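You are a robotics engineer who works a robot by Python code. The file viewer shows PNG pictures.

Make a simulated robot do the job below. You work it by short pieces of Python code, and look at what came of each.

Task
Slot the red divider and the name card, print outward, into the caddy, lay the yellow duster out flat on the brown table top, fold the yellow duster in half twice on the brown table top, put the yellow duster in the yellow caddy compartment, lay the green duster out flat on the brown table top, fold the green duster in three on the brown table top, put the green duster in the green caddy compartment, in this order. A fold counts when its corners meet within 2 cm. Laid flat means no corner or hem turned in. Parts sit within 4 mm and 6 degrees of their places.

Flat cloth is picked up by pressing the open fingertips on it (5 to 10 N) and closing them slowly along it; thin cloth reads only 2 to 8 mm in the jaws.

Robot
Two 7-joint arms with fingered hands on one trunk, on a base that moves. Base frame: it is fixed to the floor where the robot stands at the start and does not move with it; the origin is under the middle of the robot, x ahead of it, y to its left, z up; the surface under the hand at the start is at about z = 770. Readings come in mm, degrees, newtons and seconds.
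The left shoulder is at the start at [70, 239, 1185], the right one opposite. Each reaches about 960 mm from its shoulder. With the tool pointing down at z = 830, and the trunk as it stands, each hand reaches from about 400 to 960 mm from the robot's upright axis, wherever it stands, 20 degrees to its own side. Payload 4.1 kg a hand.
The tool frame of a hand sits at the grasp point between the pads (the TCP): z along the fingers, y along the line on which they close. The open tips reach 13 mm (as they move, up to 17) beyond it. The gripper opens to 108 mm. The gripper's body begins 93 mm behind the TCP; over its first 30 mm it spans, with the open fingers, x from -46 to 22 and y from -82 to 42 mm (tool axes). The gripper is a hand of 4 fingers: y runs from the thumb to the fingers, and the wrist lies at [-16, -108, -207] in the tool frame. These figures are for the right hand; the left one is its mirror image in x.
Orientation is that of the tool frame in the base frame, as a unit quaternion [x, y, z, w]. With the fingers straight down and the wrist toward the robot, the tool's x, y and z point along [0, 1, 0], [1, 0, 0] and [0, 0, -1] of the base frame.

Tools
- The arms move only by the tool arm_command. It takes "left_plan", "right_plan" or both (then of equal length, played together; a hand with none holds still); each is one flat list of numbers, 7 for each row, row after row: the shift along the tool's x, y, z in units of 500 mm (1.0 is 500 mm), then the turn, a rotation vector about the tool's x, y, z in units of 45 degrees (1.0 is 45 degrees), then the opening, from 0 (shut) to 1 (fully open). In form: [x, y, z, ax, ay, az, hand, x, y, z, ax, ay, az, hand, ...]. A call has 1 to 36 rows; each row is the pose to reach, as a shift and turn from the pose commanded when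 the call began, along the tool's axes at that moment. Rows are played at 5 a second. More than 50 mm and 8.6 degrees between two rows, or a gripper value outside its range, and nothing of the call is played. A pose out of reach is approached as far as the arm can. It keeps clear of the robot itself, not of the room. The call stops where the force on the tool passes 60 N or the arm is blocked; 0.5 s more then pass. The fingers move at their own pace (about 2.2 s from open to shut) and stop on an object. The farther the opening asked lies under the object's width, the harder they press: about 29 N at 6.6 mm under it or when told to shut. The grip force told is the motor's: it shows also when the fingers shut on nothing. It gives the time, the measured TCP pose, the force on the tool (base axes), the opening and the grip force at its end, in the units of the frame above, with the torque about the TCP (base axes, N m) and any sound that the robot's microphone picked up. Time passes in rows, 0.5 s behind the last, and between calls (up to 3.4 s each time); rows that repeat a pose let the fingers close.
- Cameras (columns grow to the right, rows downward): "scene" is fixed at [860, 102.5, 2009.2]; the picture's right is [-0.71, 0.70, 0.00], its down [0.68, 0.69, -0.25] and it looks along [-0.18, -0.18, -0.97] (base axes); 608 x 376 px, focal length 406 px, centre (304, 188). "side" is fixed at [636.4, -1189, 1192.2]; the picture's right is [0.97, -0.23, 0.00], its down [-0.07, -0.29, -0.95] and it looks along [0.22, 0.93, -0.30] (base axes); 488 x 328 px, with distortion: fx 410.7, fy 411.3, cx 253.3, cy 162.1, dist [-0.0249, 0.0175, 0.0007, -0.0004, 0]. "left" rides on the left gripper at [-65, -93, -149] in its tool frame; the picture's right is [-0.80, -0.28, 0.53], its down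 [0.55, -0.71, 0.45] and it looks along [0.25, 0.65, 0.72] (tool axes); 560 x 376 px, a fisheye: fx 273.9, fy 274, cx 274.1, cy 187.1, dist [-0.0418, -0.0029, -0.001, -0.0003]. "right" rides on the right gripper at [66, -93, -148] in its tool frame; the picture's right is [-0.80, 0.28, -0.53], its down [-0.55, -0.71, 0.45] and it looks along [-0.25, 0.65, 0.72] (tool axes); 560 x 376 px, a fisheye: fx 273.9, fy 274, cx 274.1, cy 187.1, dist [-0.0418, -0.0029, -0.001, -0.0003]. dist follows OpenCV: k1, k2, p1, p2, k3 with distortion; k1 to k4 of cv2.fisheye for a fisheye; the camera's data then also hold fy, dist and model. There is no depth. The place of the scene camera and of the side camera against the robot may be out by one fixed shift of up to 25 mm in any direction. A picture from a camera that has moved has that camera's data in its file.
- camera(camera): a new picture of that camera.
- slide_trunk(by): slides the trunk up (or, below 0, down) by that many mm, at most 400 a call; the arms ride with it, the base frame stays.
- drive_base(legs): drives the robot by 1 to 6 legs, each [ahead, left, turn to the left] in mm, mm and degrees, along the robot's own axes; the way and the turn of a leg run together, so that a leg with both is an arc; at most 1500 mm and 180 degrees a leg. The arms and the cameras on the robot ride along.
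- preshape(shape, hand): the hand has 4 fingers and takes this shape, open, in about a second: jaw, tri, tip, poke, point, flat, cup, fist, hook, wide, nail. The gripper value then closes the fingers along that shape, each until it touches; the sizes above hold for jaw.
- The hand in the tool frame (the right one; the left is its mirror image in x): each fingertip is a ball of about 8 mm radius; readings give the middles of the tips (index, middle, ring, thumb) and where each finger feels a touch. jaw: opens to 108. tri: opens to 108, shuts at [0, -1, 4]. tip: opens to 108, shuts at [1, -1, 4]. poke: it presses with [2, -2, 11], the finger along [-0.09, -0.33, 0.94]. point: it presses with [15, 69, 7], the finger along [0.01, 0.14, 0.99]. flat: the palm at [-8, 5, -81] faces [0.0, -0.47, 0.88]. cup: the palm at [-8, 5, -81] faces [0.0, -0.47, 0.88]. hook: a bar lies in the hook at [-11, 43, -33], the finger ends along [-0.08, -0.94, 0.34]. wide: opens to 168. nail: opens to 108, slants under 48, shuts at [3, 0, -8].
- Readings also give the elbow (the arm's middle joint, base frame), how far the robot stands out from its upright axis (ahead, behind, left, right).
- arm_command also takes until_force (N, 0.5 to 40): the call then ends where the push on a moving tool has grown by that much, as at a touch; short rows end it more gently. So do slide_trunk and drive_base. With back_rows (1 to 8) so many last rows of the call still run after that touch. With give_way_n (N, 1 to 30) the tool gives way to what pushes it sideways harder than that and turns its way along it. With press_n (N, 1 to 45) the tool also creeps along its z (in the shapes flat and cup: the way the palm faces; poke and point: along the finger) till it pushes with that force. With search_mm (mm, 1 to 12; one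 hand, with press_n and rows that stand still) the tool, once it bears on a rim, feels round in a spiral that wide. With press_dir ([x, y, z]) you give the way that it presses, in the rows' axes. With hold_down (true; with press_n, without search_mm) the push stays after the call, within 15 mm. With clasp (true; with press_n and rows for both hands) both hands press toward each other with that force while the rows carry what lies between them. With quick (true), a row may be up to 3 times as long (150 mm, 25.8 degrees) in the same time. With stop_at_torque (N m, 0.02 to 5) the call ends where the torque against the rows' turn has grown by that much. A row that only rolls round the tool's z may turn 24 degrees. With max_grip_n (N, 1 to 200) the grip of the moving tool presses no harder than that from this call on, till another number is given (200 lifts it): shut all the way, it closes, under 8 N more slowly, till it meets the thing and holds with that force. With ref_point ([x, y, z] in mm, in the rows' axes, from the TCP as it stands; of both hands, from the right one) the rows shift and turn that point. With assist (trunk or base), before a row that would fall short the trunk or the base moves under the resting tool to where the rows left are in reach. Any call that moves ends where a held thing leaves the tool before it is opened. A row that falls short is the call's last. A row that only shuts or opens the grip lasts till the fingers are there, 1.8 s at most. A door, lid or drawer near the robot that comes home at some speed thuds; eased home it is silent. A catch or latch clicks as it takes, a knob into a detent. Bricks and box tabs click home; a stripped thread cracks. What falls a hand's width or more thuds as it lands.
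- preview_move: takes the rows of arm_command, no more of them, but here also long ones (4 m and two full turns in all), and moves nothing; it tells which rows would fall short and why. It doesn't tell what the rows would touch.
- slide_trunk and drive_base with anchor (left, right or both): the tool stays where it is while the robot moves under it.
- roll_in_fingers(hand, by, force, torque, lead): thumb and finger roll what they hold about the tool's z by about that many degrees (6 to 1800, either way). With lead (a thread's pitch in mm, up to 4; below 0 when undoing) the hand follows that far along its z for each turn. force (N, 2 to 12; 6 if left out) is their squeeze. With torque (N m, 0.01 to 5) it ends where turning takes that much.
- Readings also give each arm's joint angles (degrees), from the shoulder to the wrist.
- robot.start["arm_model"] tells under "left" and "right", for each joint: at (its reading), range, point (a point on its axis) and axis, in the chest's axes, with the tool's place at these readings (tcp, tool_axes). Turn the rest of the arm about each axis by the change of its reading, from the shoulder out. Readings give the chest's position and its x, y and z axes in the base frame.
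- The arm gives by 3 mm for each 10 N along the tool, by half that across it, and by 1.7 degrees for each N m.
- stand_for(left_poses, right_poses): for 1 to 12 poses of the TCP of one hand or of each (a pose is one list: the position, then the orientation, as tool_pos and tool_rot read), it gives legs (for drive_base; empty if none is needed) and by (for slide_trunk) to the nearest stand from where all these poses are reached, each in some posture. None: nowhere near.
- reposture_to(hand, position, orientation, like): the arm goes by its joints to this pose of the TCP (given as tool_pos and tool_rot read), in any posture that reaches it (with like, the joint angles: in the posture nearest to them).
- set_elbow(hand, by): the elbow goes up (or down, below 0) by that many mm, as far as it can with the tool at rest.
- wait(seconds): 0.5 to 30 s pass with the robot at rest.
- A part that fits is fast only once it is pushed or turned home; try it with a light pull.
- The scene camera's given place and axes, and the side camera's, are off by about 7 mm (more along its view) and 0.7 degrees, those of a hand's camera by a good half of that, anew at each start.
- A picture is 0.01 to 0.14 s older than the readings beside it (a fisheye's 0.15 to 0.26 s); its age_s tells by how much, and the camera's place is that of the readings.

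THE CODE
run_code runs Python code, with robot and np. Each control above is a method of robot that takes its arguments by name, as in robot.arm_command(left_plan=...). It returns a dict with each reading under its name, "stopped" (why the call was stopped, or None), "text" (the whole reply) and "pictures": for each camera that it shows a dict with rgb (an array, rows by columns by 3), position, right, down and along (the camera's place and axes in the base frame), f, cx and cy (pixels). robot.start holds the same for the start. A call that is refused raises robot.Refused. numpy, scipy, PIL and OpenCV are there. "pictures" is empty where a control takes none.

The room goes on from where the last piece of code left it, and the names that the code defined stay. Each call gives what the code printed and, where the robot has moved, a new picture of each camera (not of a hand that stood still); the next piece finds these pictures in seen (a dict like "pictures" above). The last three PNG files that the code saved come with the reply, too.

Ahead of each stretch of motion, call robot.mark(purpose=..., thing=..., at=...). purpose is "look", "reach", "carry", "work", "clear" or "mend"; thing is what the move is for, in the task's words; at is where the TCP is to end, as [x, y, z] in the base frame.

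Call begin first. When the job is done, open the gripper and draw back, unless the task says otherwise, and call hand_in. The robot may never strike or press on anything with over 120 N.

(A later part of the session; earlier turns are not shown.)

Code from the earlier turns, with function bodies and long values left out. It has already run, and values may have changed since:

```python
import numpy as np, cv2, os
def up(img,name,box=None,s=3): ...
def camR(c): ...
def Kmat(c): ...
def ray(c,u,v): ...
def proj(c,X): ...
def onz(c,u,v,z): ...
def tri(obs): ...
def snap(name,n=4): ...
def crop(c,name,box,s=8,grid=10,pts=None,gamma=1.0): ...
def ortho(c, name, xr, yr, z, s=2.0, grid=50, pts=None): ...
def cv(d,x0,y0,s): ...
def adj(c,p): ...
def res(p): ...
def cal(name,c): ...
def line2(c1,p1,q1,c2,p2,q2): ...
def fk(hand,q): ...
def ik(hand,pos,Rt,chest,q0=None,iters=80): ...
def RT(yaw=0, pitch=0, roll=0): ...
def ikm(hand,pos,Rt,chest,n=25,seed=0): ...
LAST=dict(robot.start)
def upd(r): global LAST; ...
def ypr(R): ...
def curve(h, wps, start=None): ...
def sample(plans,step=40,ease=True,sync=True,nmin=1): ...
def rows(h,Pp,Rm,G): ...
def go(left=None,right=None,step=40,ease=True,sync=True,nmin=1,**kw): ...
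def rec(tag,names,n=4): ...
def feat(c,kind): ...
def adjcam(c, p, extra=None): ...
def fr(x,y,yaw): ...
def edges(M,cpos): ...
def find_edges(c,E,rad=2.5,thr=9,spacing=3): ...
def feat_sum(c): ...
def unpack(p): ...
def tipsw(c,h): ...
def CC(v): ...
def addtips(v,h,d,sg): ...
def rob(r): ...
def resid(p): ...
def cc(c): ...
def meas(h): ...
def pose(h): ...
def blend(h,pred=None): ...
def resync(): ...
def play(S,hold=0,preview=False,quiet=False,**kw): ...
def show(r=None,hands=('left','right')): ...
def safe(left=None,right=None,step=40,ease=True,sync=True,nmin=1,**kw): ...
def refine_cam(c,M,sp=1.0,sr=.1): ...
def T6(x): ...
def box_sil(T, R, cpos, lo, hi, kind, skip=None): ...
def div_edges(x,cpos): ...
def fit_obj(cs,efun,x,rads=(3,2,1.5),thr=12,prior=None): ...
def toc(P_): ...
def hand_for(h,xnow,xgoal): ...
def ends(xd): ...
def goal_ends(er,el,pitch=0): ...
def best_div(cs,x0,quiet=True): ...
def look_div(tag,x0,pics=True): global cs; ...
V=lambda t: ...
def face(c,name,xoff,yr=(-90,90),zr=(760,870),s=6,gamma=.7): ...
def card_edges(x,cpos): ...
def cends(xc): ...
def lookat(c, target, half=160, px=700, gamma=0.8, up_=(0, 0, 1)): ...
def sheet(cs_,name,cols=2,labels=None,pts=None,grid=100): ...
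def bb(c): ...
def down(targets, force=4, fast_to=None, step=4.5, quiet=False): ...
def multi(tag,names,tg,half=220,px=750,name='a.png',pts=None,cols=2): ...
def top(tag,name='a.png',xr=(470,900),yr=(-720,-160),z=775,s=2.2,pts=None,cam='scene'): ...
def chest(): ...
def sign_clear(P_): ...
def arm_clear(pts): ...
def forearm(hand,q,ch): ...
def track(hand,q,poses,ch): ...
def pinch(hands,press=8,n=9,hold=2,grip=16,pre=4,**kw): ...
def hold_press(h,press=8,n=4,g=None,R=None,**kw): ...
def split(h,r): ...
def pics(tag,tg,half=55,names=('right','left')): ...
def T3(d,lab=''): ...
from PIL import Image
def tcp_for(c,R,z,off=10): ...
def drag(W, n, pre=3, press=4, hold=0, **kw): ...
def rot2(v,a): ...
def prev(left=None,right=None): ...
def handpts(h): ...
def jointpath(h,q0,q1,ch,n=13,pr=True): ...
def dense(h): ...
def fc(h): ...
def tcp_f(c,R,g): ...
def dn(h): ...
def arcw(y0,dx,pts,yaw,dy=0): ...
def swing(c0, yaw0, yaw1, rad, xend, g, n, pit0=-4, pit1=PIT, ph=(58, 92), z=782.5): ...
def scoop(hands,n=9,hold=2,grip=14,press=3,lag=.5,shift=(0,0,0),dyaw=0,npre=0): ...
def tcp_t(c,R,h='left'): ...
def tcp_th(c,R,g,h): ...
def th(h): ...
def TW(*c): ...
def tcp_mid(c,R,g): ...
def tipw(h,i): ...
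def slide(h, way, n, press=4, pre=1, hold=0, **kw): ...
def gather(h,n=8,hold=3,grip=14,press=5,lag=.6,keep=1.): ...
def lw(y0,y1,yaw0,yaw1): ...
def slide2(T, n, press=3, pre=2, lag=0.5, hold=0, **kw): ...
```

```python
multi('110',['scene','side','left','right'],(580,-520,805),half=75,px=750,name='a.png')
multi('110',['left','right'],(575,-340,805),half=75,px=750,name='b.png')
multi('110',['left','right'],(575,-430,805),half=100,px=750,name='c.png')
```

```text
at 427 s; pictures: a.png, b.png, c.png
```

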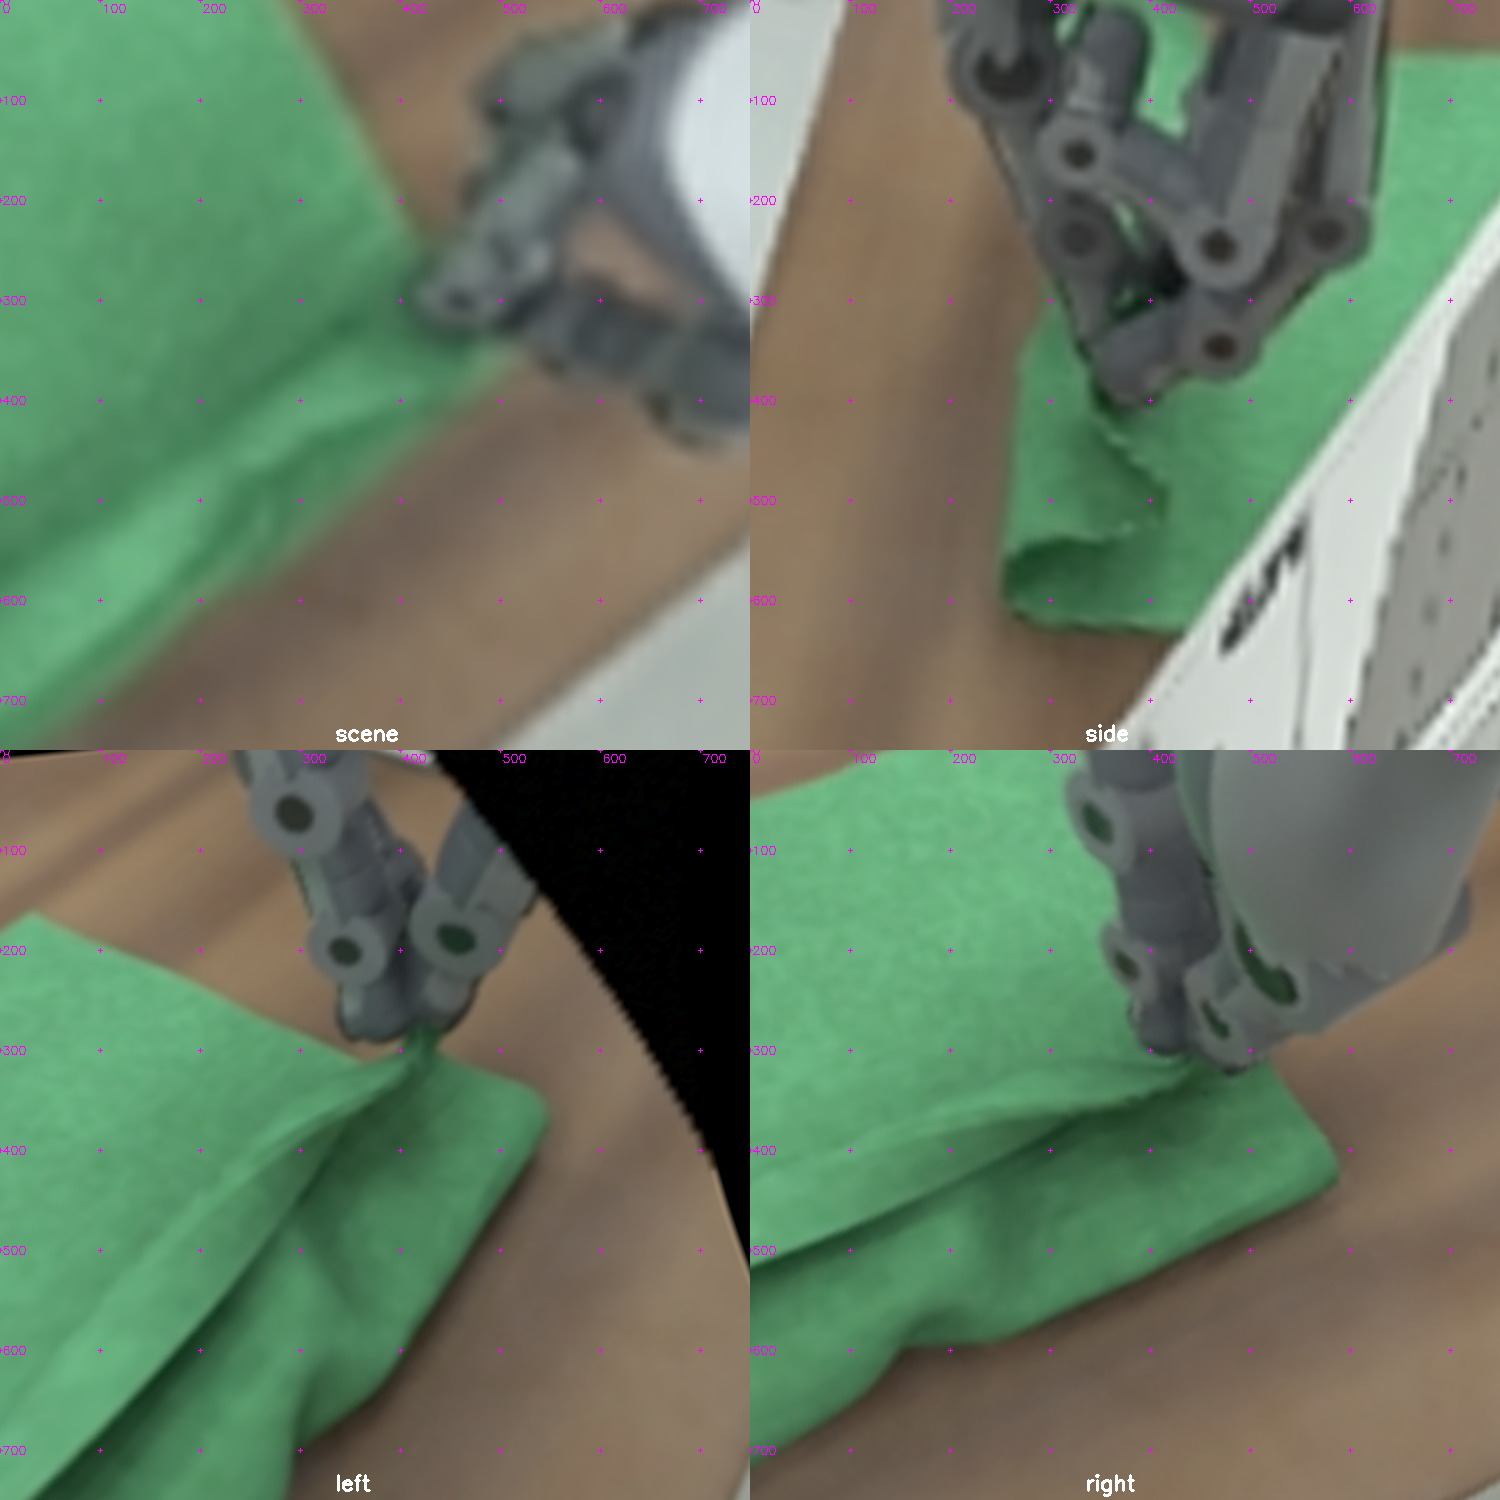

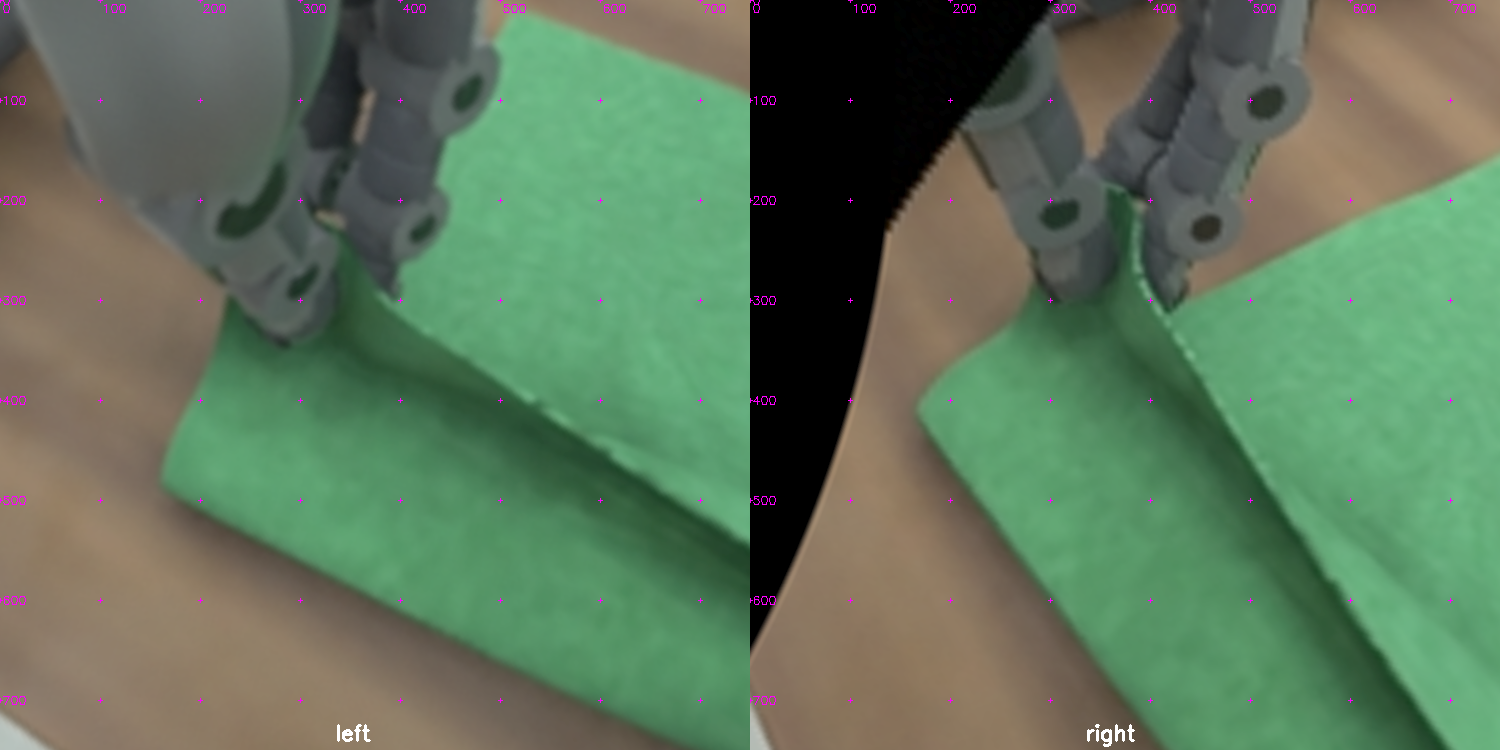

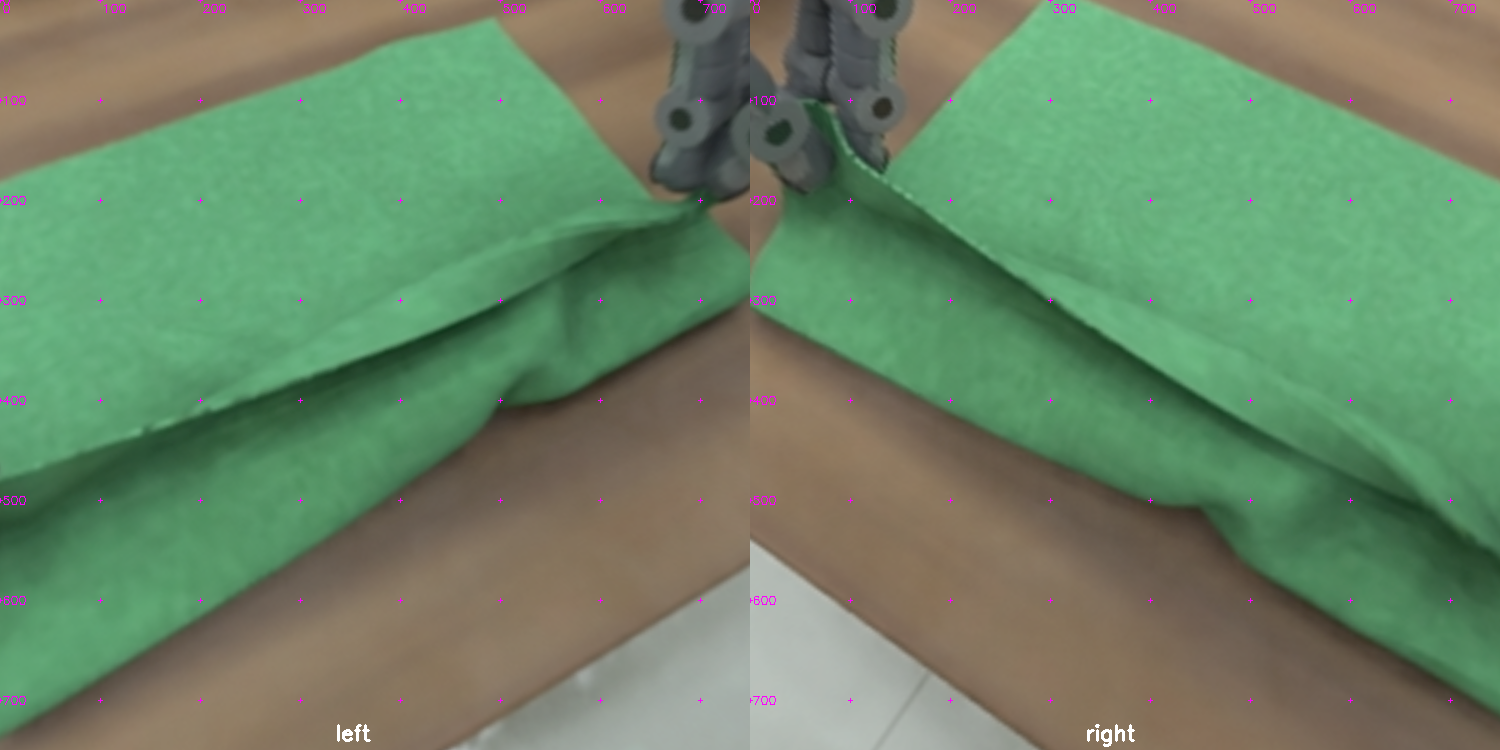

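```python
WL=[((601,-321,812),RT(1,-22,-4),0)]; WR=[((608,-540,815),RT(1,-22,15),0)]
track('right',np.array(LAST['right_joint angles']),[(w[0],w[1]) for w in WR]+[((622,-542,797),RT(1,-26,15))],chest())
track('left',np.array(LAST['left_joint angles']),[(w[0],w[1]) for w in WL]+[((614,-320,797),RT(1,-26,-4))],chest())
prev(WL,WR)
```

```text
(608, -540, 815) [34, 44, -60, 117, 40, -75, 78] err 0 elb [ 389. -892. 1036.] sign 116
   (622, -542, 797) [36, 42, -60, 111, 46, -74, 75] err 0 elb [ 401. -881. 1037.] sign 99
   (601, -321, 812) [46, 44, -74, 118, 40, -79, 87] err 0 elb [ 441.   21. 1079.] sign 405
   (614, -320, 797) [47, 43, -74, 112, 46, -77, 83] err 0 elb [ 449.   10. 1079.] sign 401
every row is in reach
left fingertips at the last pose, as now bent (base frame): [[608.0, -332.0, 803.0], [605.0, -311.0, 804.0], [623.0, -288.0, 876.0], [599.0, -323.0, 809.0]]
right fingertips at the last pose, as now bent (base frame): [[614.0, -528.0, 808.0], [609.0, -548.0, 808.0], [629.0, -583.0, 872.0], [607.0, -537.0, 813.0]]
at 427 s; pictures: scene, side
```

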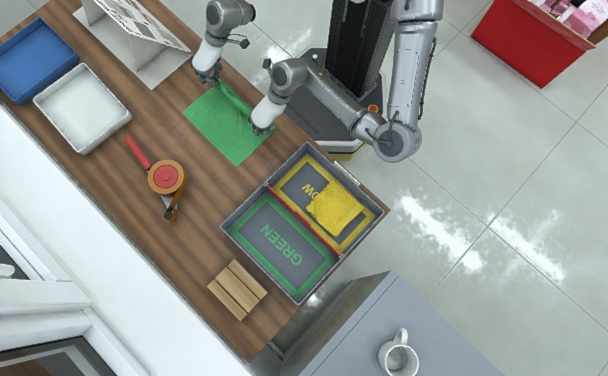

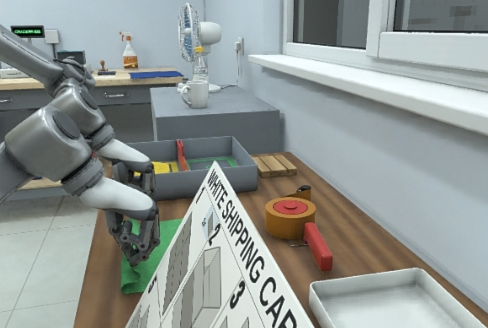

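```python
robot.mark(purpose='work',thing='green duster',at=[605,-431,813])
r=safe(left=WL,right=WR,step=25,nmin=5)
rec('111',['scene','side','left','right'])
multi('111',['scene','side','left','right'],(590,-432,790),half=170,px=700,name='b.png')
multi('111',['left','right'],(600,-500,800),half=90,px=750,name='c.png')
top('111','a.png',xr=(430,800),yr=(-620,-260),s=2.5,z=772.5)
```

```text
preview: 7 rows; every row is in reach
t 429.3 stopped None
  left [ 600.2 -319.1  811. ] est [ 600.8 -320.4  811.7] ypr [  1.1 -22.3  -3.8] F [-0.9, -0.1, 0.2] M [0.01, 0.01, -0.01] w 0.0 g 14.3 q [46, 44, -74, 118, 40, -79, 87] elb [440, 20, 1080]
  right [ 608.3 -538.4  814.5] est [ 608.1 -539.5  814.8] ypr [  1.  -21.9  15.1] F [-0.6, 0.1, 0.4] M [-0.03, 0.02, 0.04] w 0.0 g 13.6 q [34, 44, -60, 118, 39, -75, 79] elb [388, -896, 1033]
  > left joints allow a turn about the tool's z of: [240.0, -90.0]
  > right joints allow a turn about the tool's z of: [100.0, -230.0]
at 429 s; pictures: scene, right, left, side, b.png, c.png, a.png
```

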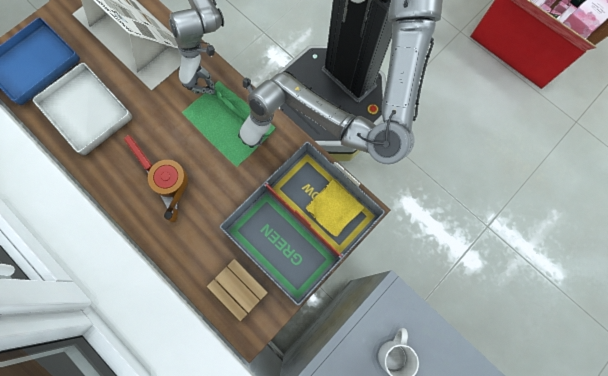

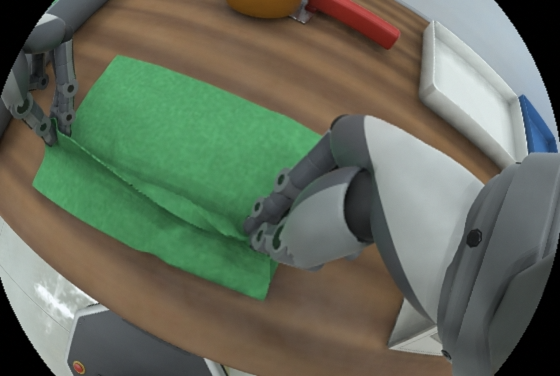

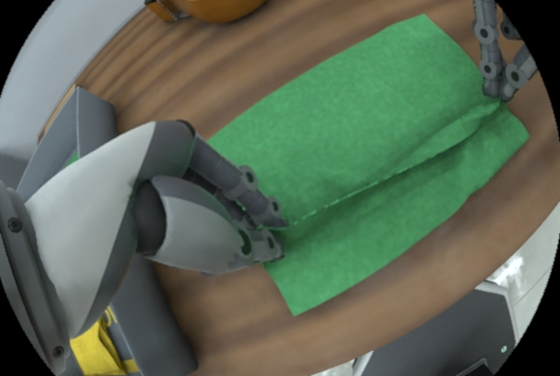

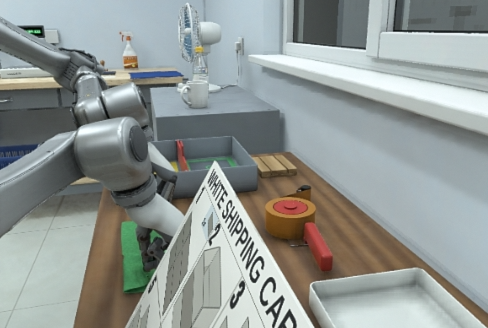

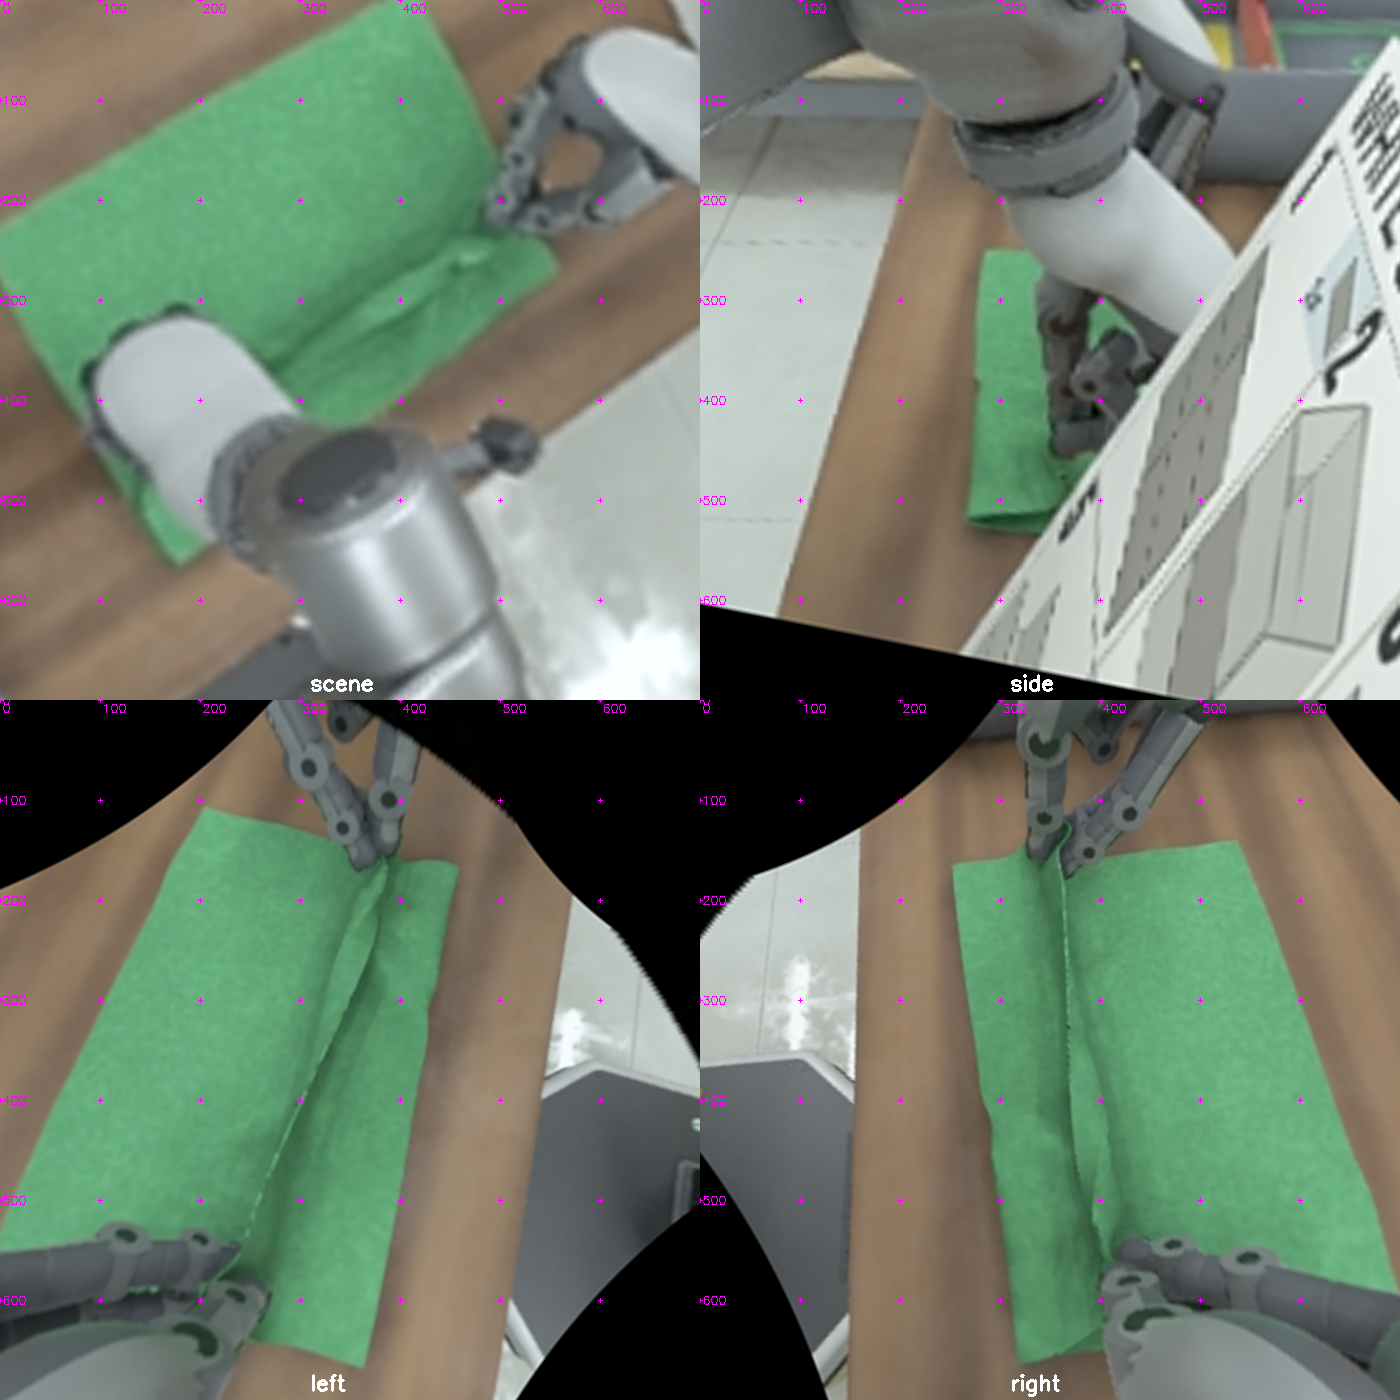

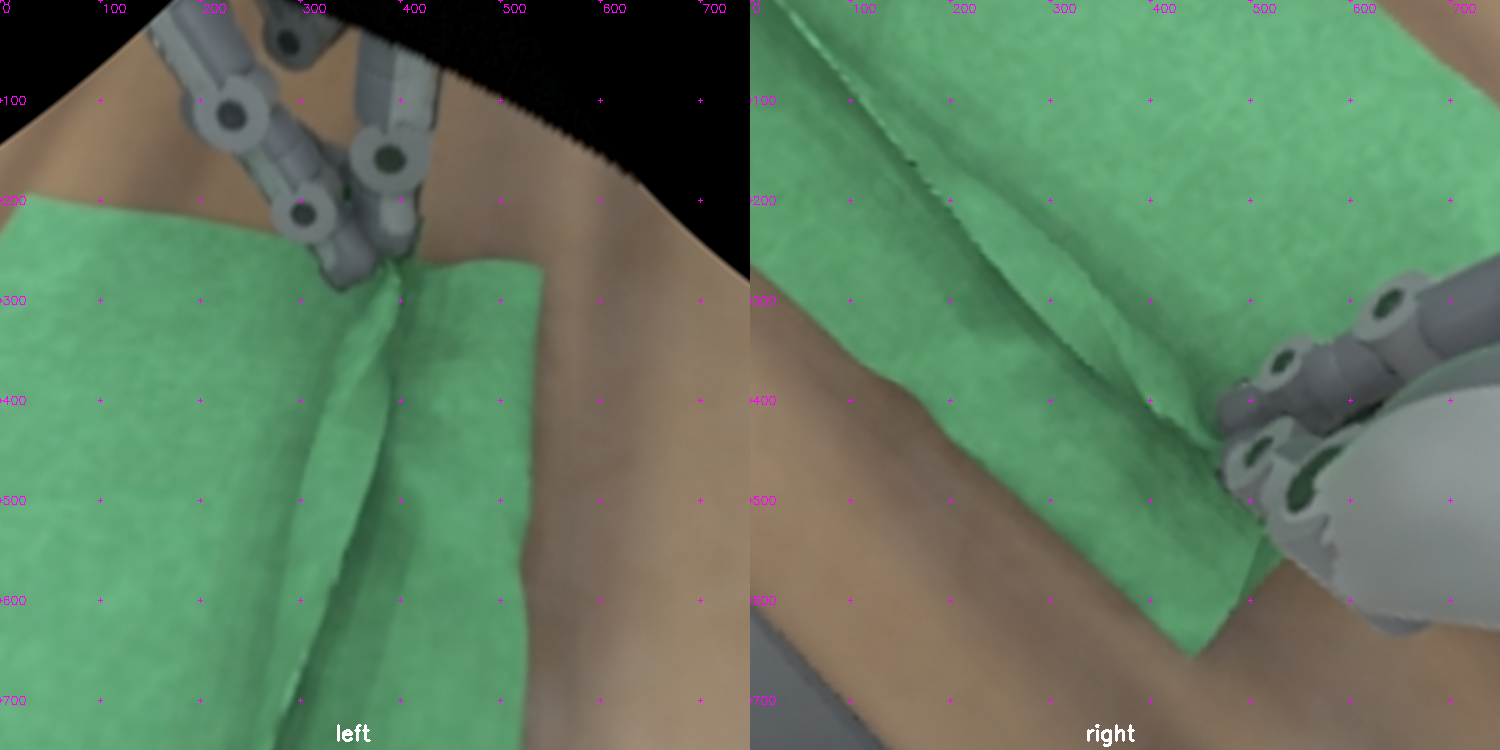

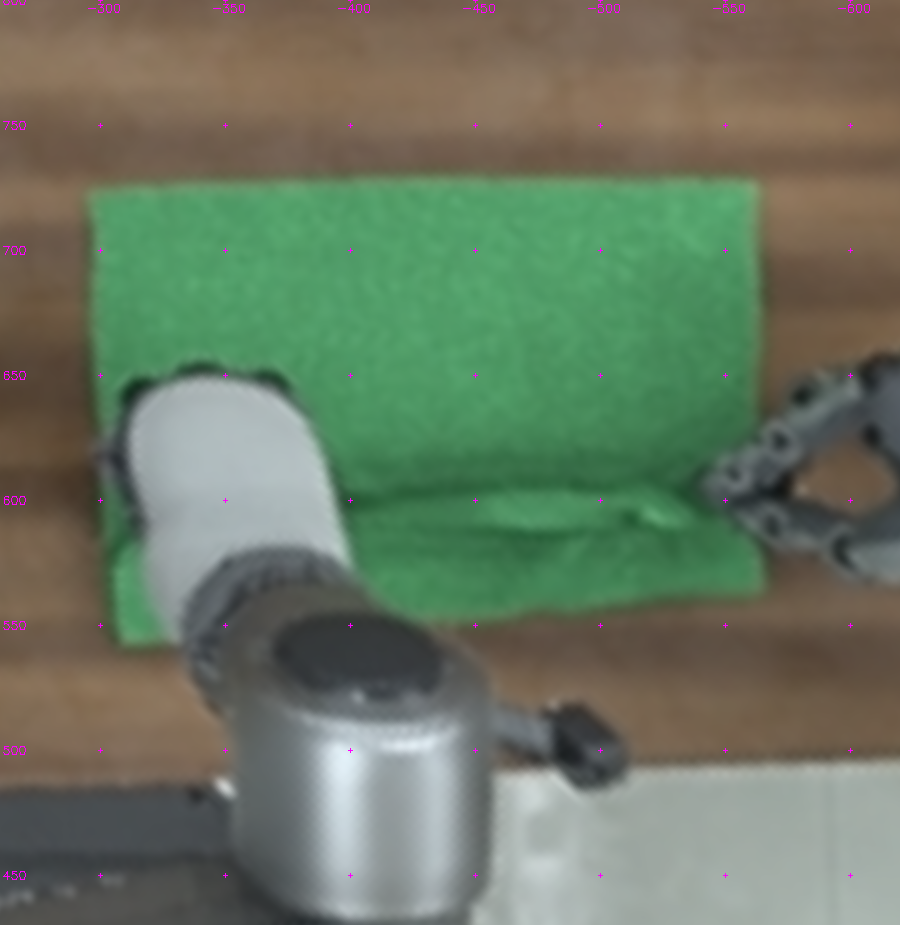

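```python
robot.mark(purpose='mend',thing='green duster',at=[512,-431,815])
r=safe(left=[((572,-320.5,823),RT(1,-8,-3),0),((545,-320.5,826),RT(1,4,-2),0),((522,-320.5,820),RT(1,12,-2),0)],
       right=[((572,-540,826),RT(1,-8,14),0),((535,-540.5,824),RT(1,4,13),0),((502,-541,809),RT(1,16,12),0)],step=22)
rec('112',['scene','side','left','right'])
multi('112',['scene','side','left','right'],(540,-432,790),half=170,px=700,name='b.png')
multi('112',['left','right','side'],(510,-530,800),half=70,px=650,name='c.png',cols=3)
top('112','a.png',xr=(430,800),yr=(-620,-260),s=2.5,z=772.5)
```

```text
preview: 11 rows; every row is in reach
t 432.3 stopped None
  left [ 523.5 -321.6  819.6] est [ 522.4 -320.8  819.9] ypr [ 1.2 11.9 -2.2] F [0.3, -1.6, -0.2] M [0.05, 0.0, -0.01] w 0.0 g 14.0 q [31, 43, -91, 130, -20, -91, 101] elb [359, 34, 1008]
  right [ 501.7 -541.3  807.6] est [ 501.9 -541.1  808.6] ypr [ 1.2 16.1 11.7] F [0.1, 0.7, -0.8] M [0.04, 0.04, 0.0] w 0.0 g 14.2 q [6, 44, -71, 128, -33, -67, 91] elb [215, -913, 969]
  > left joints allow a turn about the tool's z of: [280.0, -70.0]
  > right joints allow a turn about the tool's z of: [80.0, -270.0]
at 432 s; pictures: scene, right, left, side, b.png, c.png, a.png
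```

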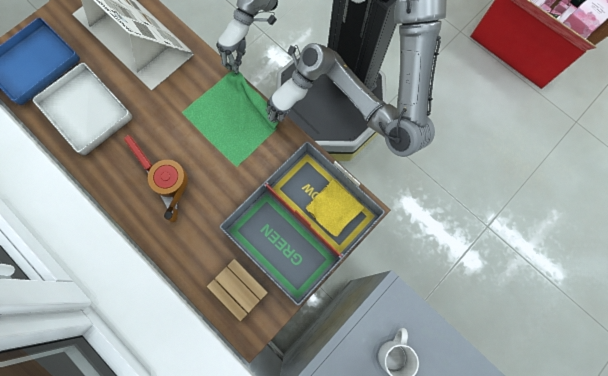

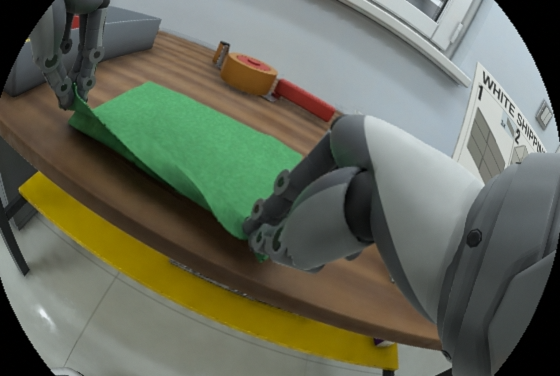

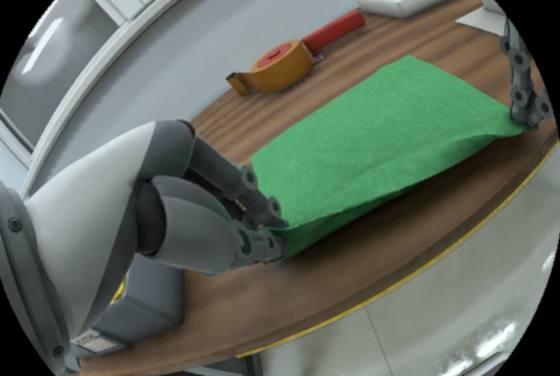

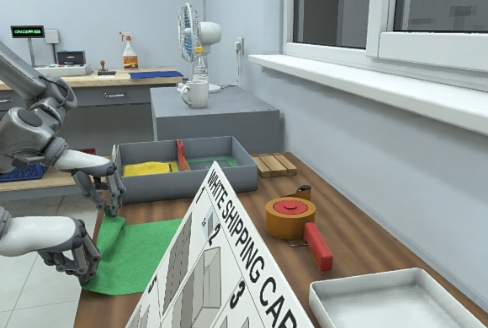

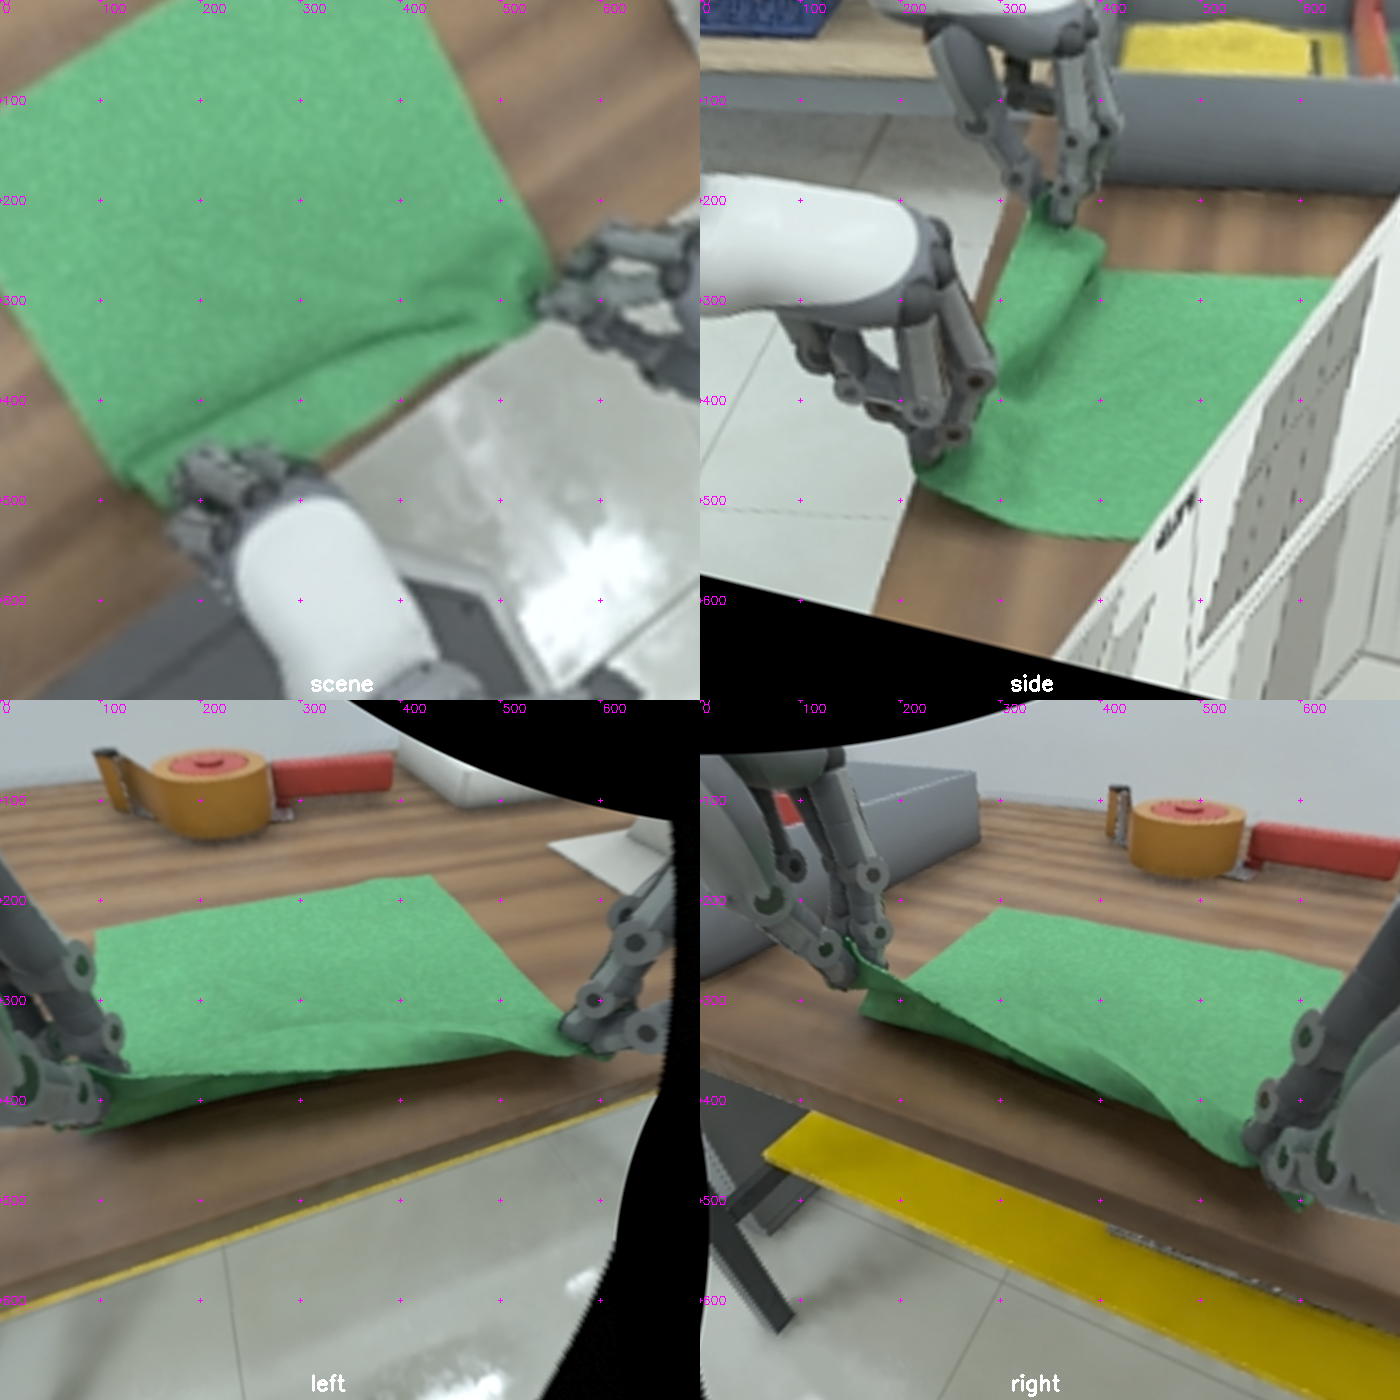

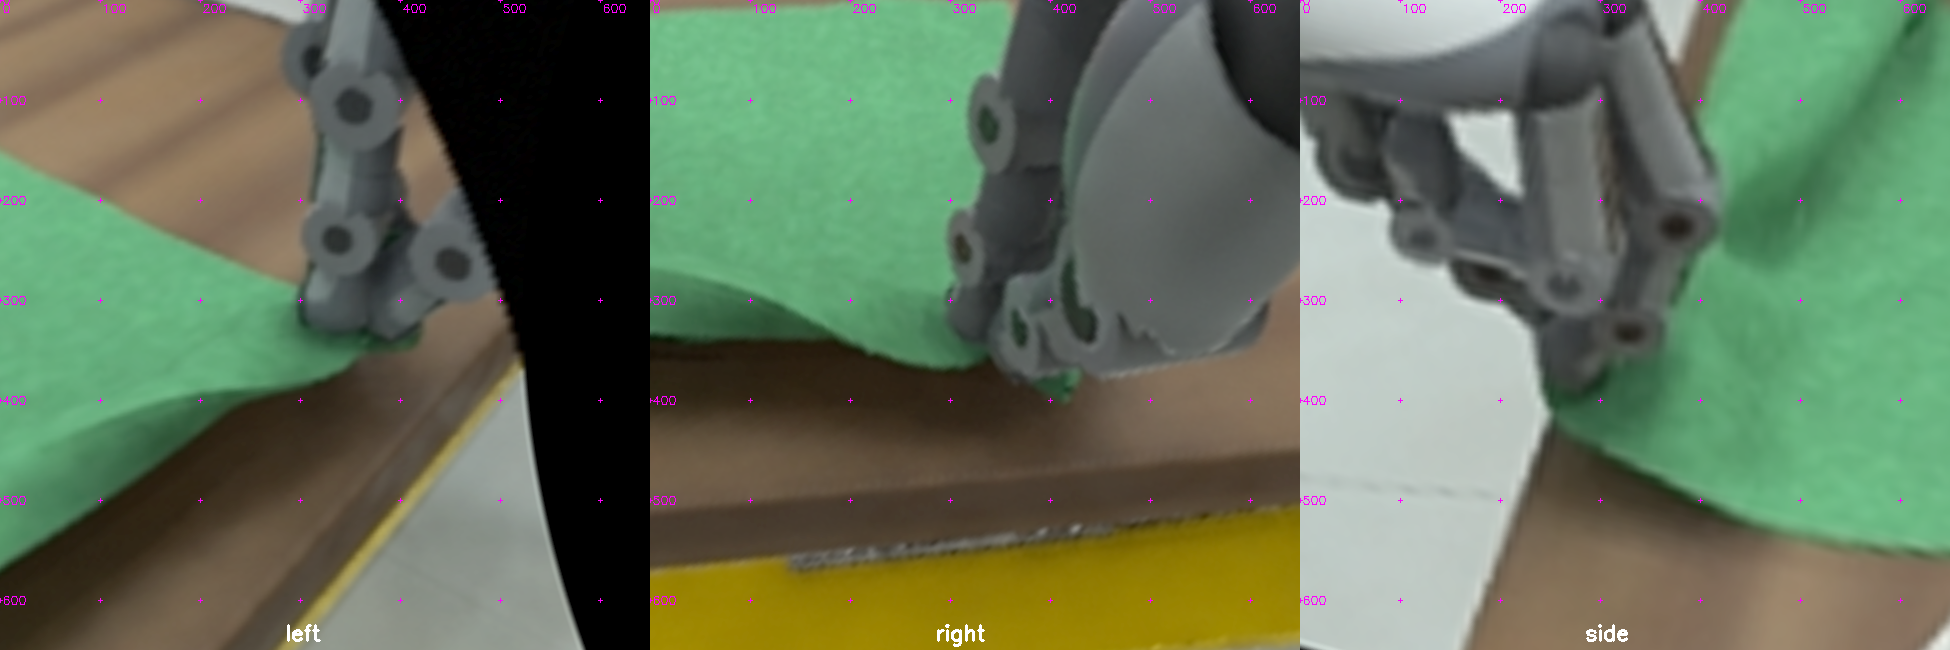

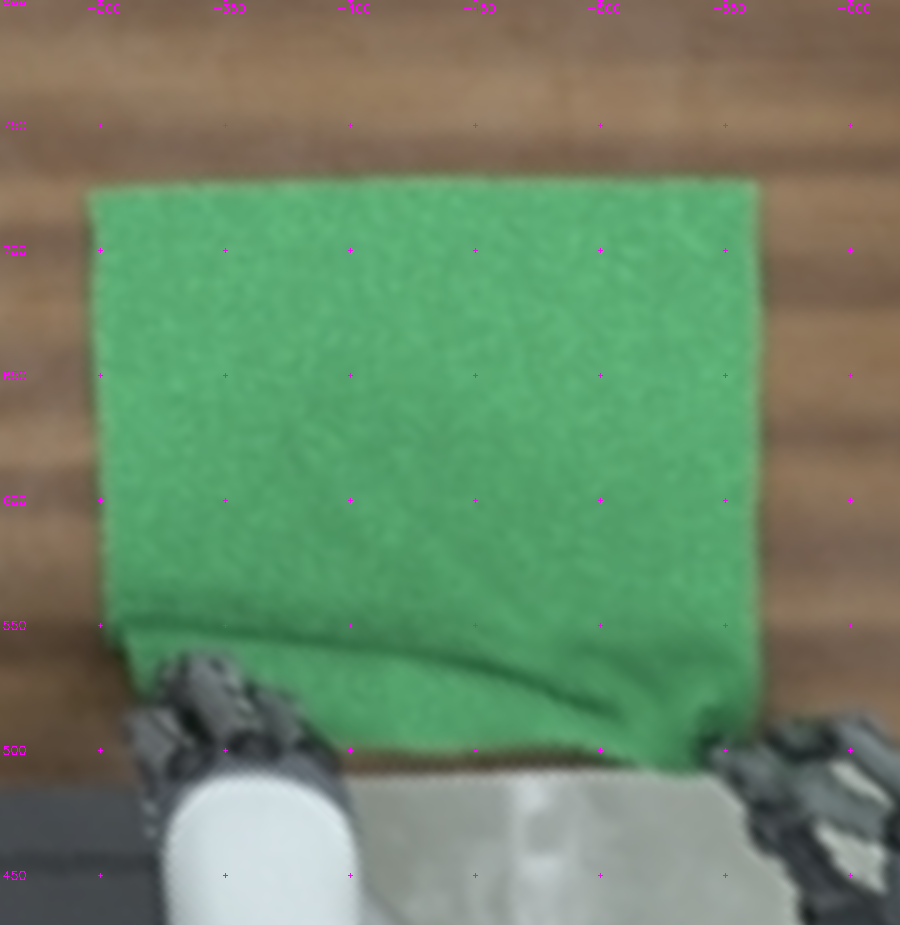

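```python
robot.mark(purpose='work',thing='green duster',at=[603,-431,806])
r=safe(left=[((536,-320.5,827),RT(1,6,-2),0),((558,-320,831),RT(1,-3,-2),0),((586,-319.5,822),RT(1,-13,-3),0),((609,-319.5,807),RT(1,-22,-4),0)],
       right=[((521,-541,817),RT(1,8,12),0),((547,-541,821),RT(1,-2,13),0),((575,-540.5,814),RT(1,-13,14),0),((597,-540.5,803),RT(1,-22,15),0)],step=18)
rec('113',['scene','side','left','right'])
multi('113',['scene','side','left','right'],(590,-432,790),half=170,px=700,name='b.png')
top('113','a.png',xr=(500,760),yr=(-600,-270),s=3,z=775)
A=[top('113',None,xr=(500,760),yr=(-600,-270),s=3,z=775,cam=c) for c in('left','right')]
top('113','c1.png',xr=(500,760),yr=(-600,-270),s=3,z=775,cam='left'); top('113','c2.png',xr=(500,760),yr=(-600,-270),s=3,z=775,cam='right')
Image.fromarray(np.vstack([np.array(Image.open('c1.png')),np.array(Image.open('c2.png'))])).save('c.png')
import os; os.remove('c1.png'); os.remove('c2.png')
```

```text
preview: 13 rows; every row is in reach
t 435.4 stopped None
  left [ 608.6 -319.   807.5] est [ 608.9 -319.4  807.2] ypr [  1.  -22.2  -3.9] F [-0.7, -0.8, -0.6] M [0.03, -0.01, -0.01] w 0.0 g 13.8 q [46, 44, -74, 117, 40, -78, 86] elb [441, 18, 1077]
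  right [ 597.7 -539.9  801.4] est [ 597.2 -540.3  802.5] ypr [  1.2 -22.1  15.2] F [-0.1, 1.2, 0.1] M [0.0, -0.03, 0.02] w 0.0 g 13.9 q [32, 44, -60, 118, 38, -74, 79] elb [378, -890, 1028]
  > left joints allow a turn about the tool's z of: [230.0, -100.0]
  > right joints allow a turn about the tool's z of: [100.0, -230.0]
at 435 s; pictures: scene, right, left, side, b.png, a.png, c.png
```

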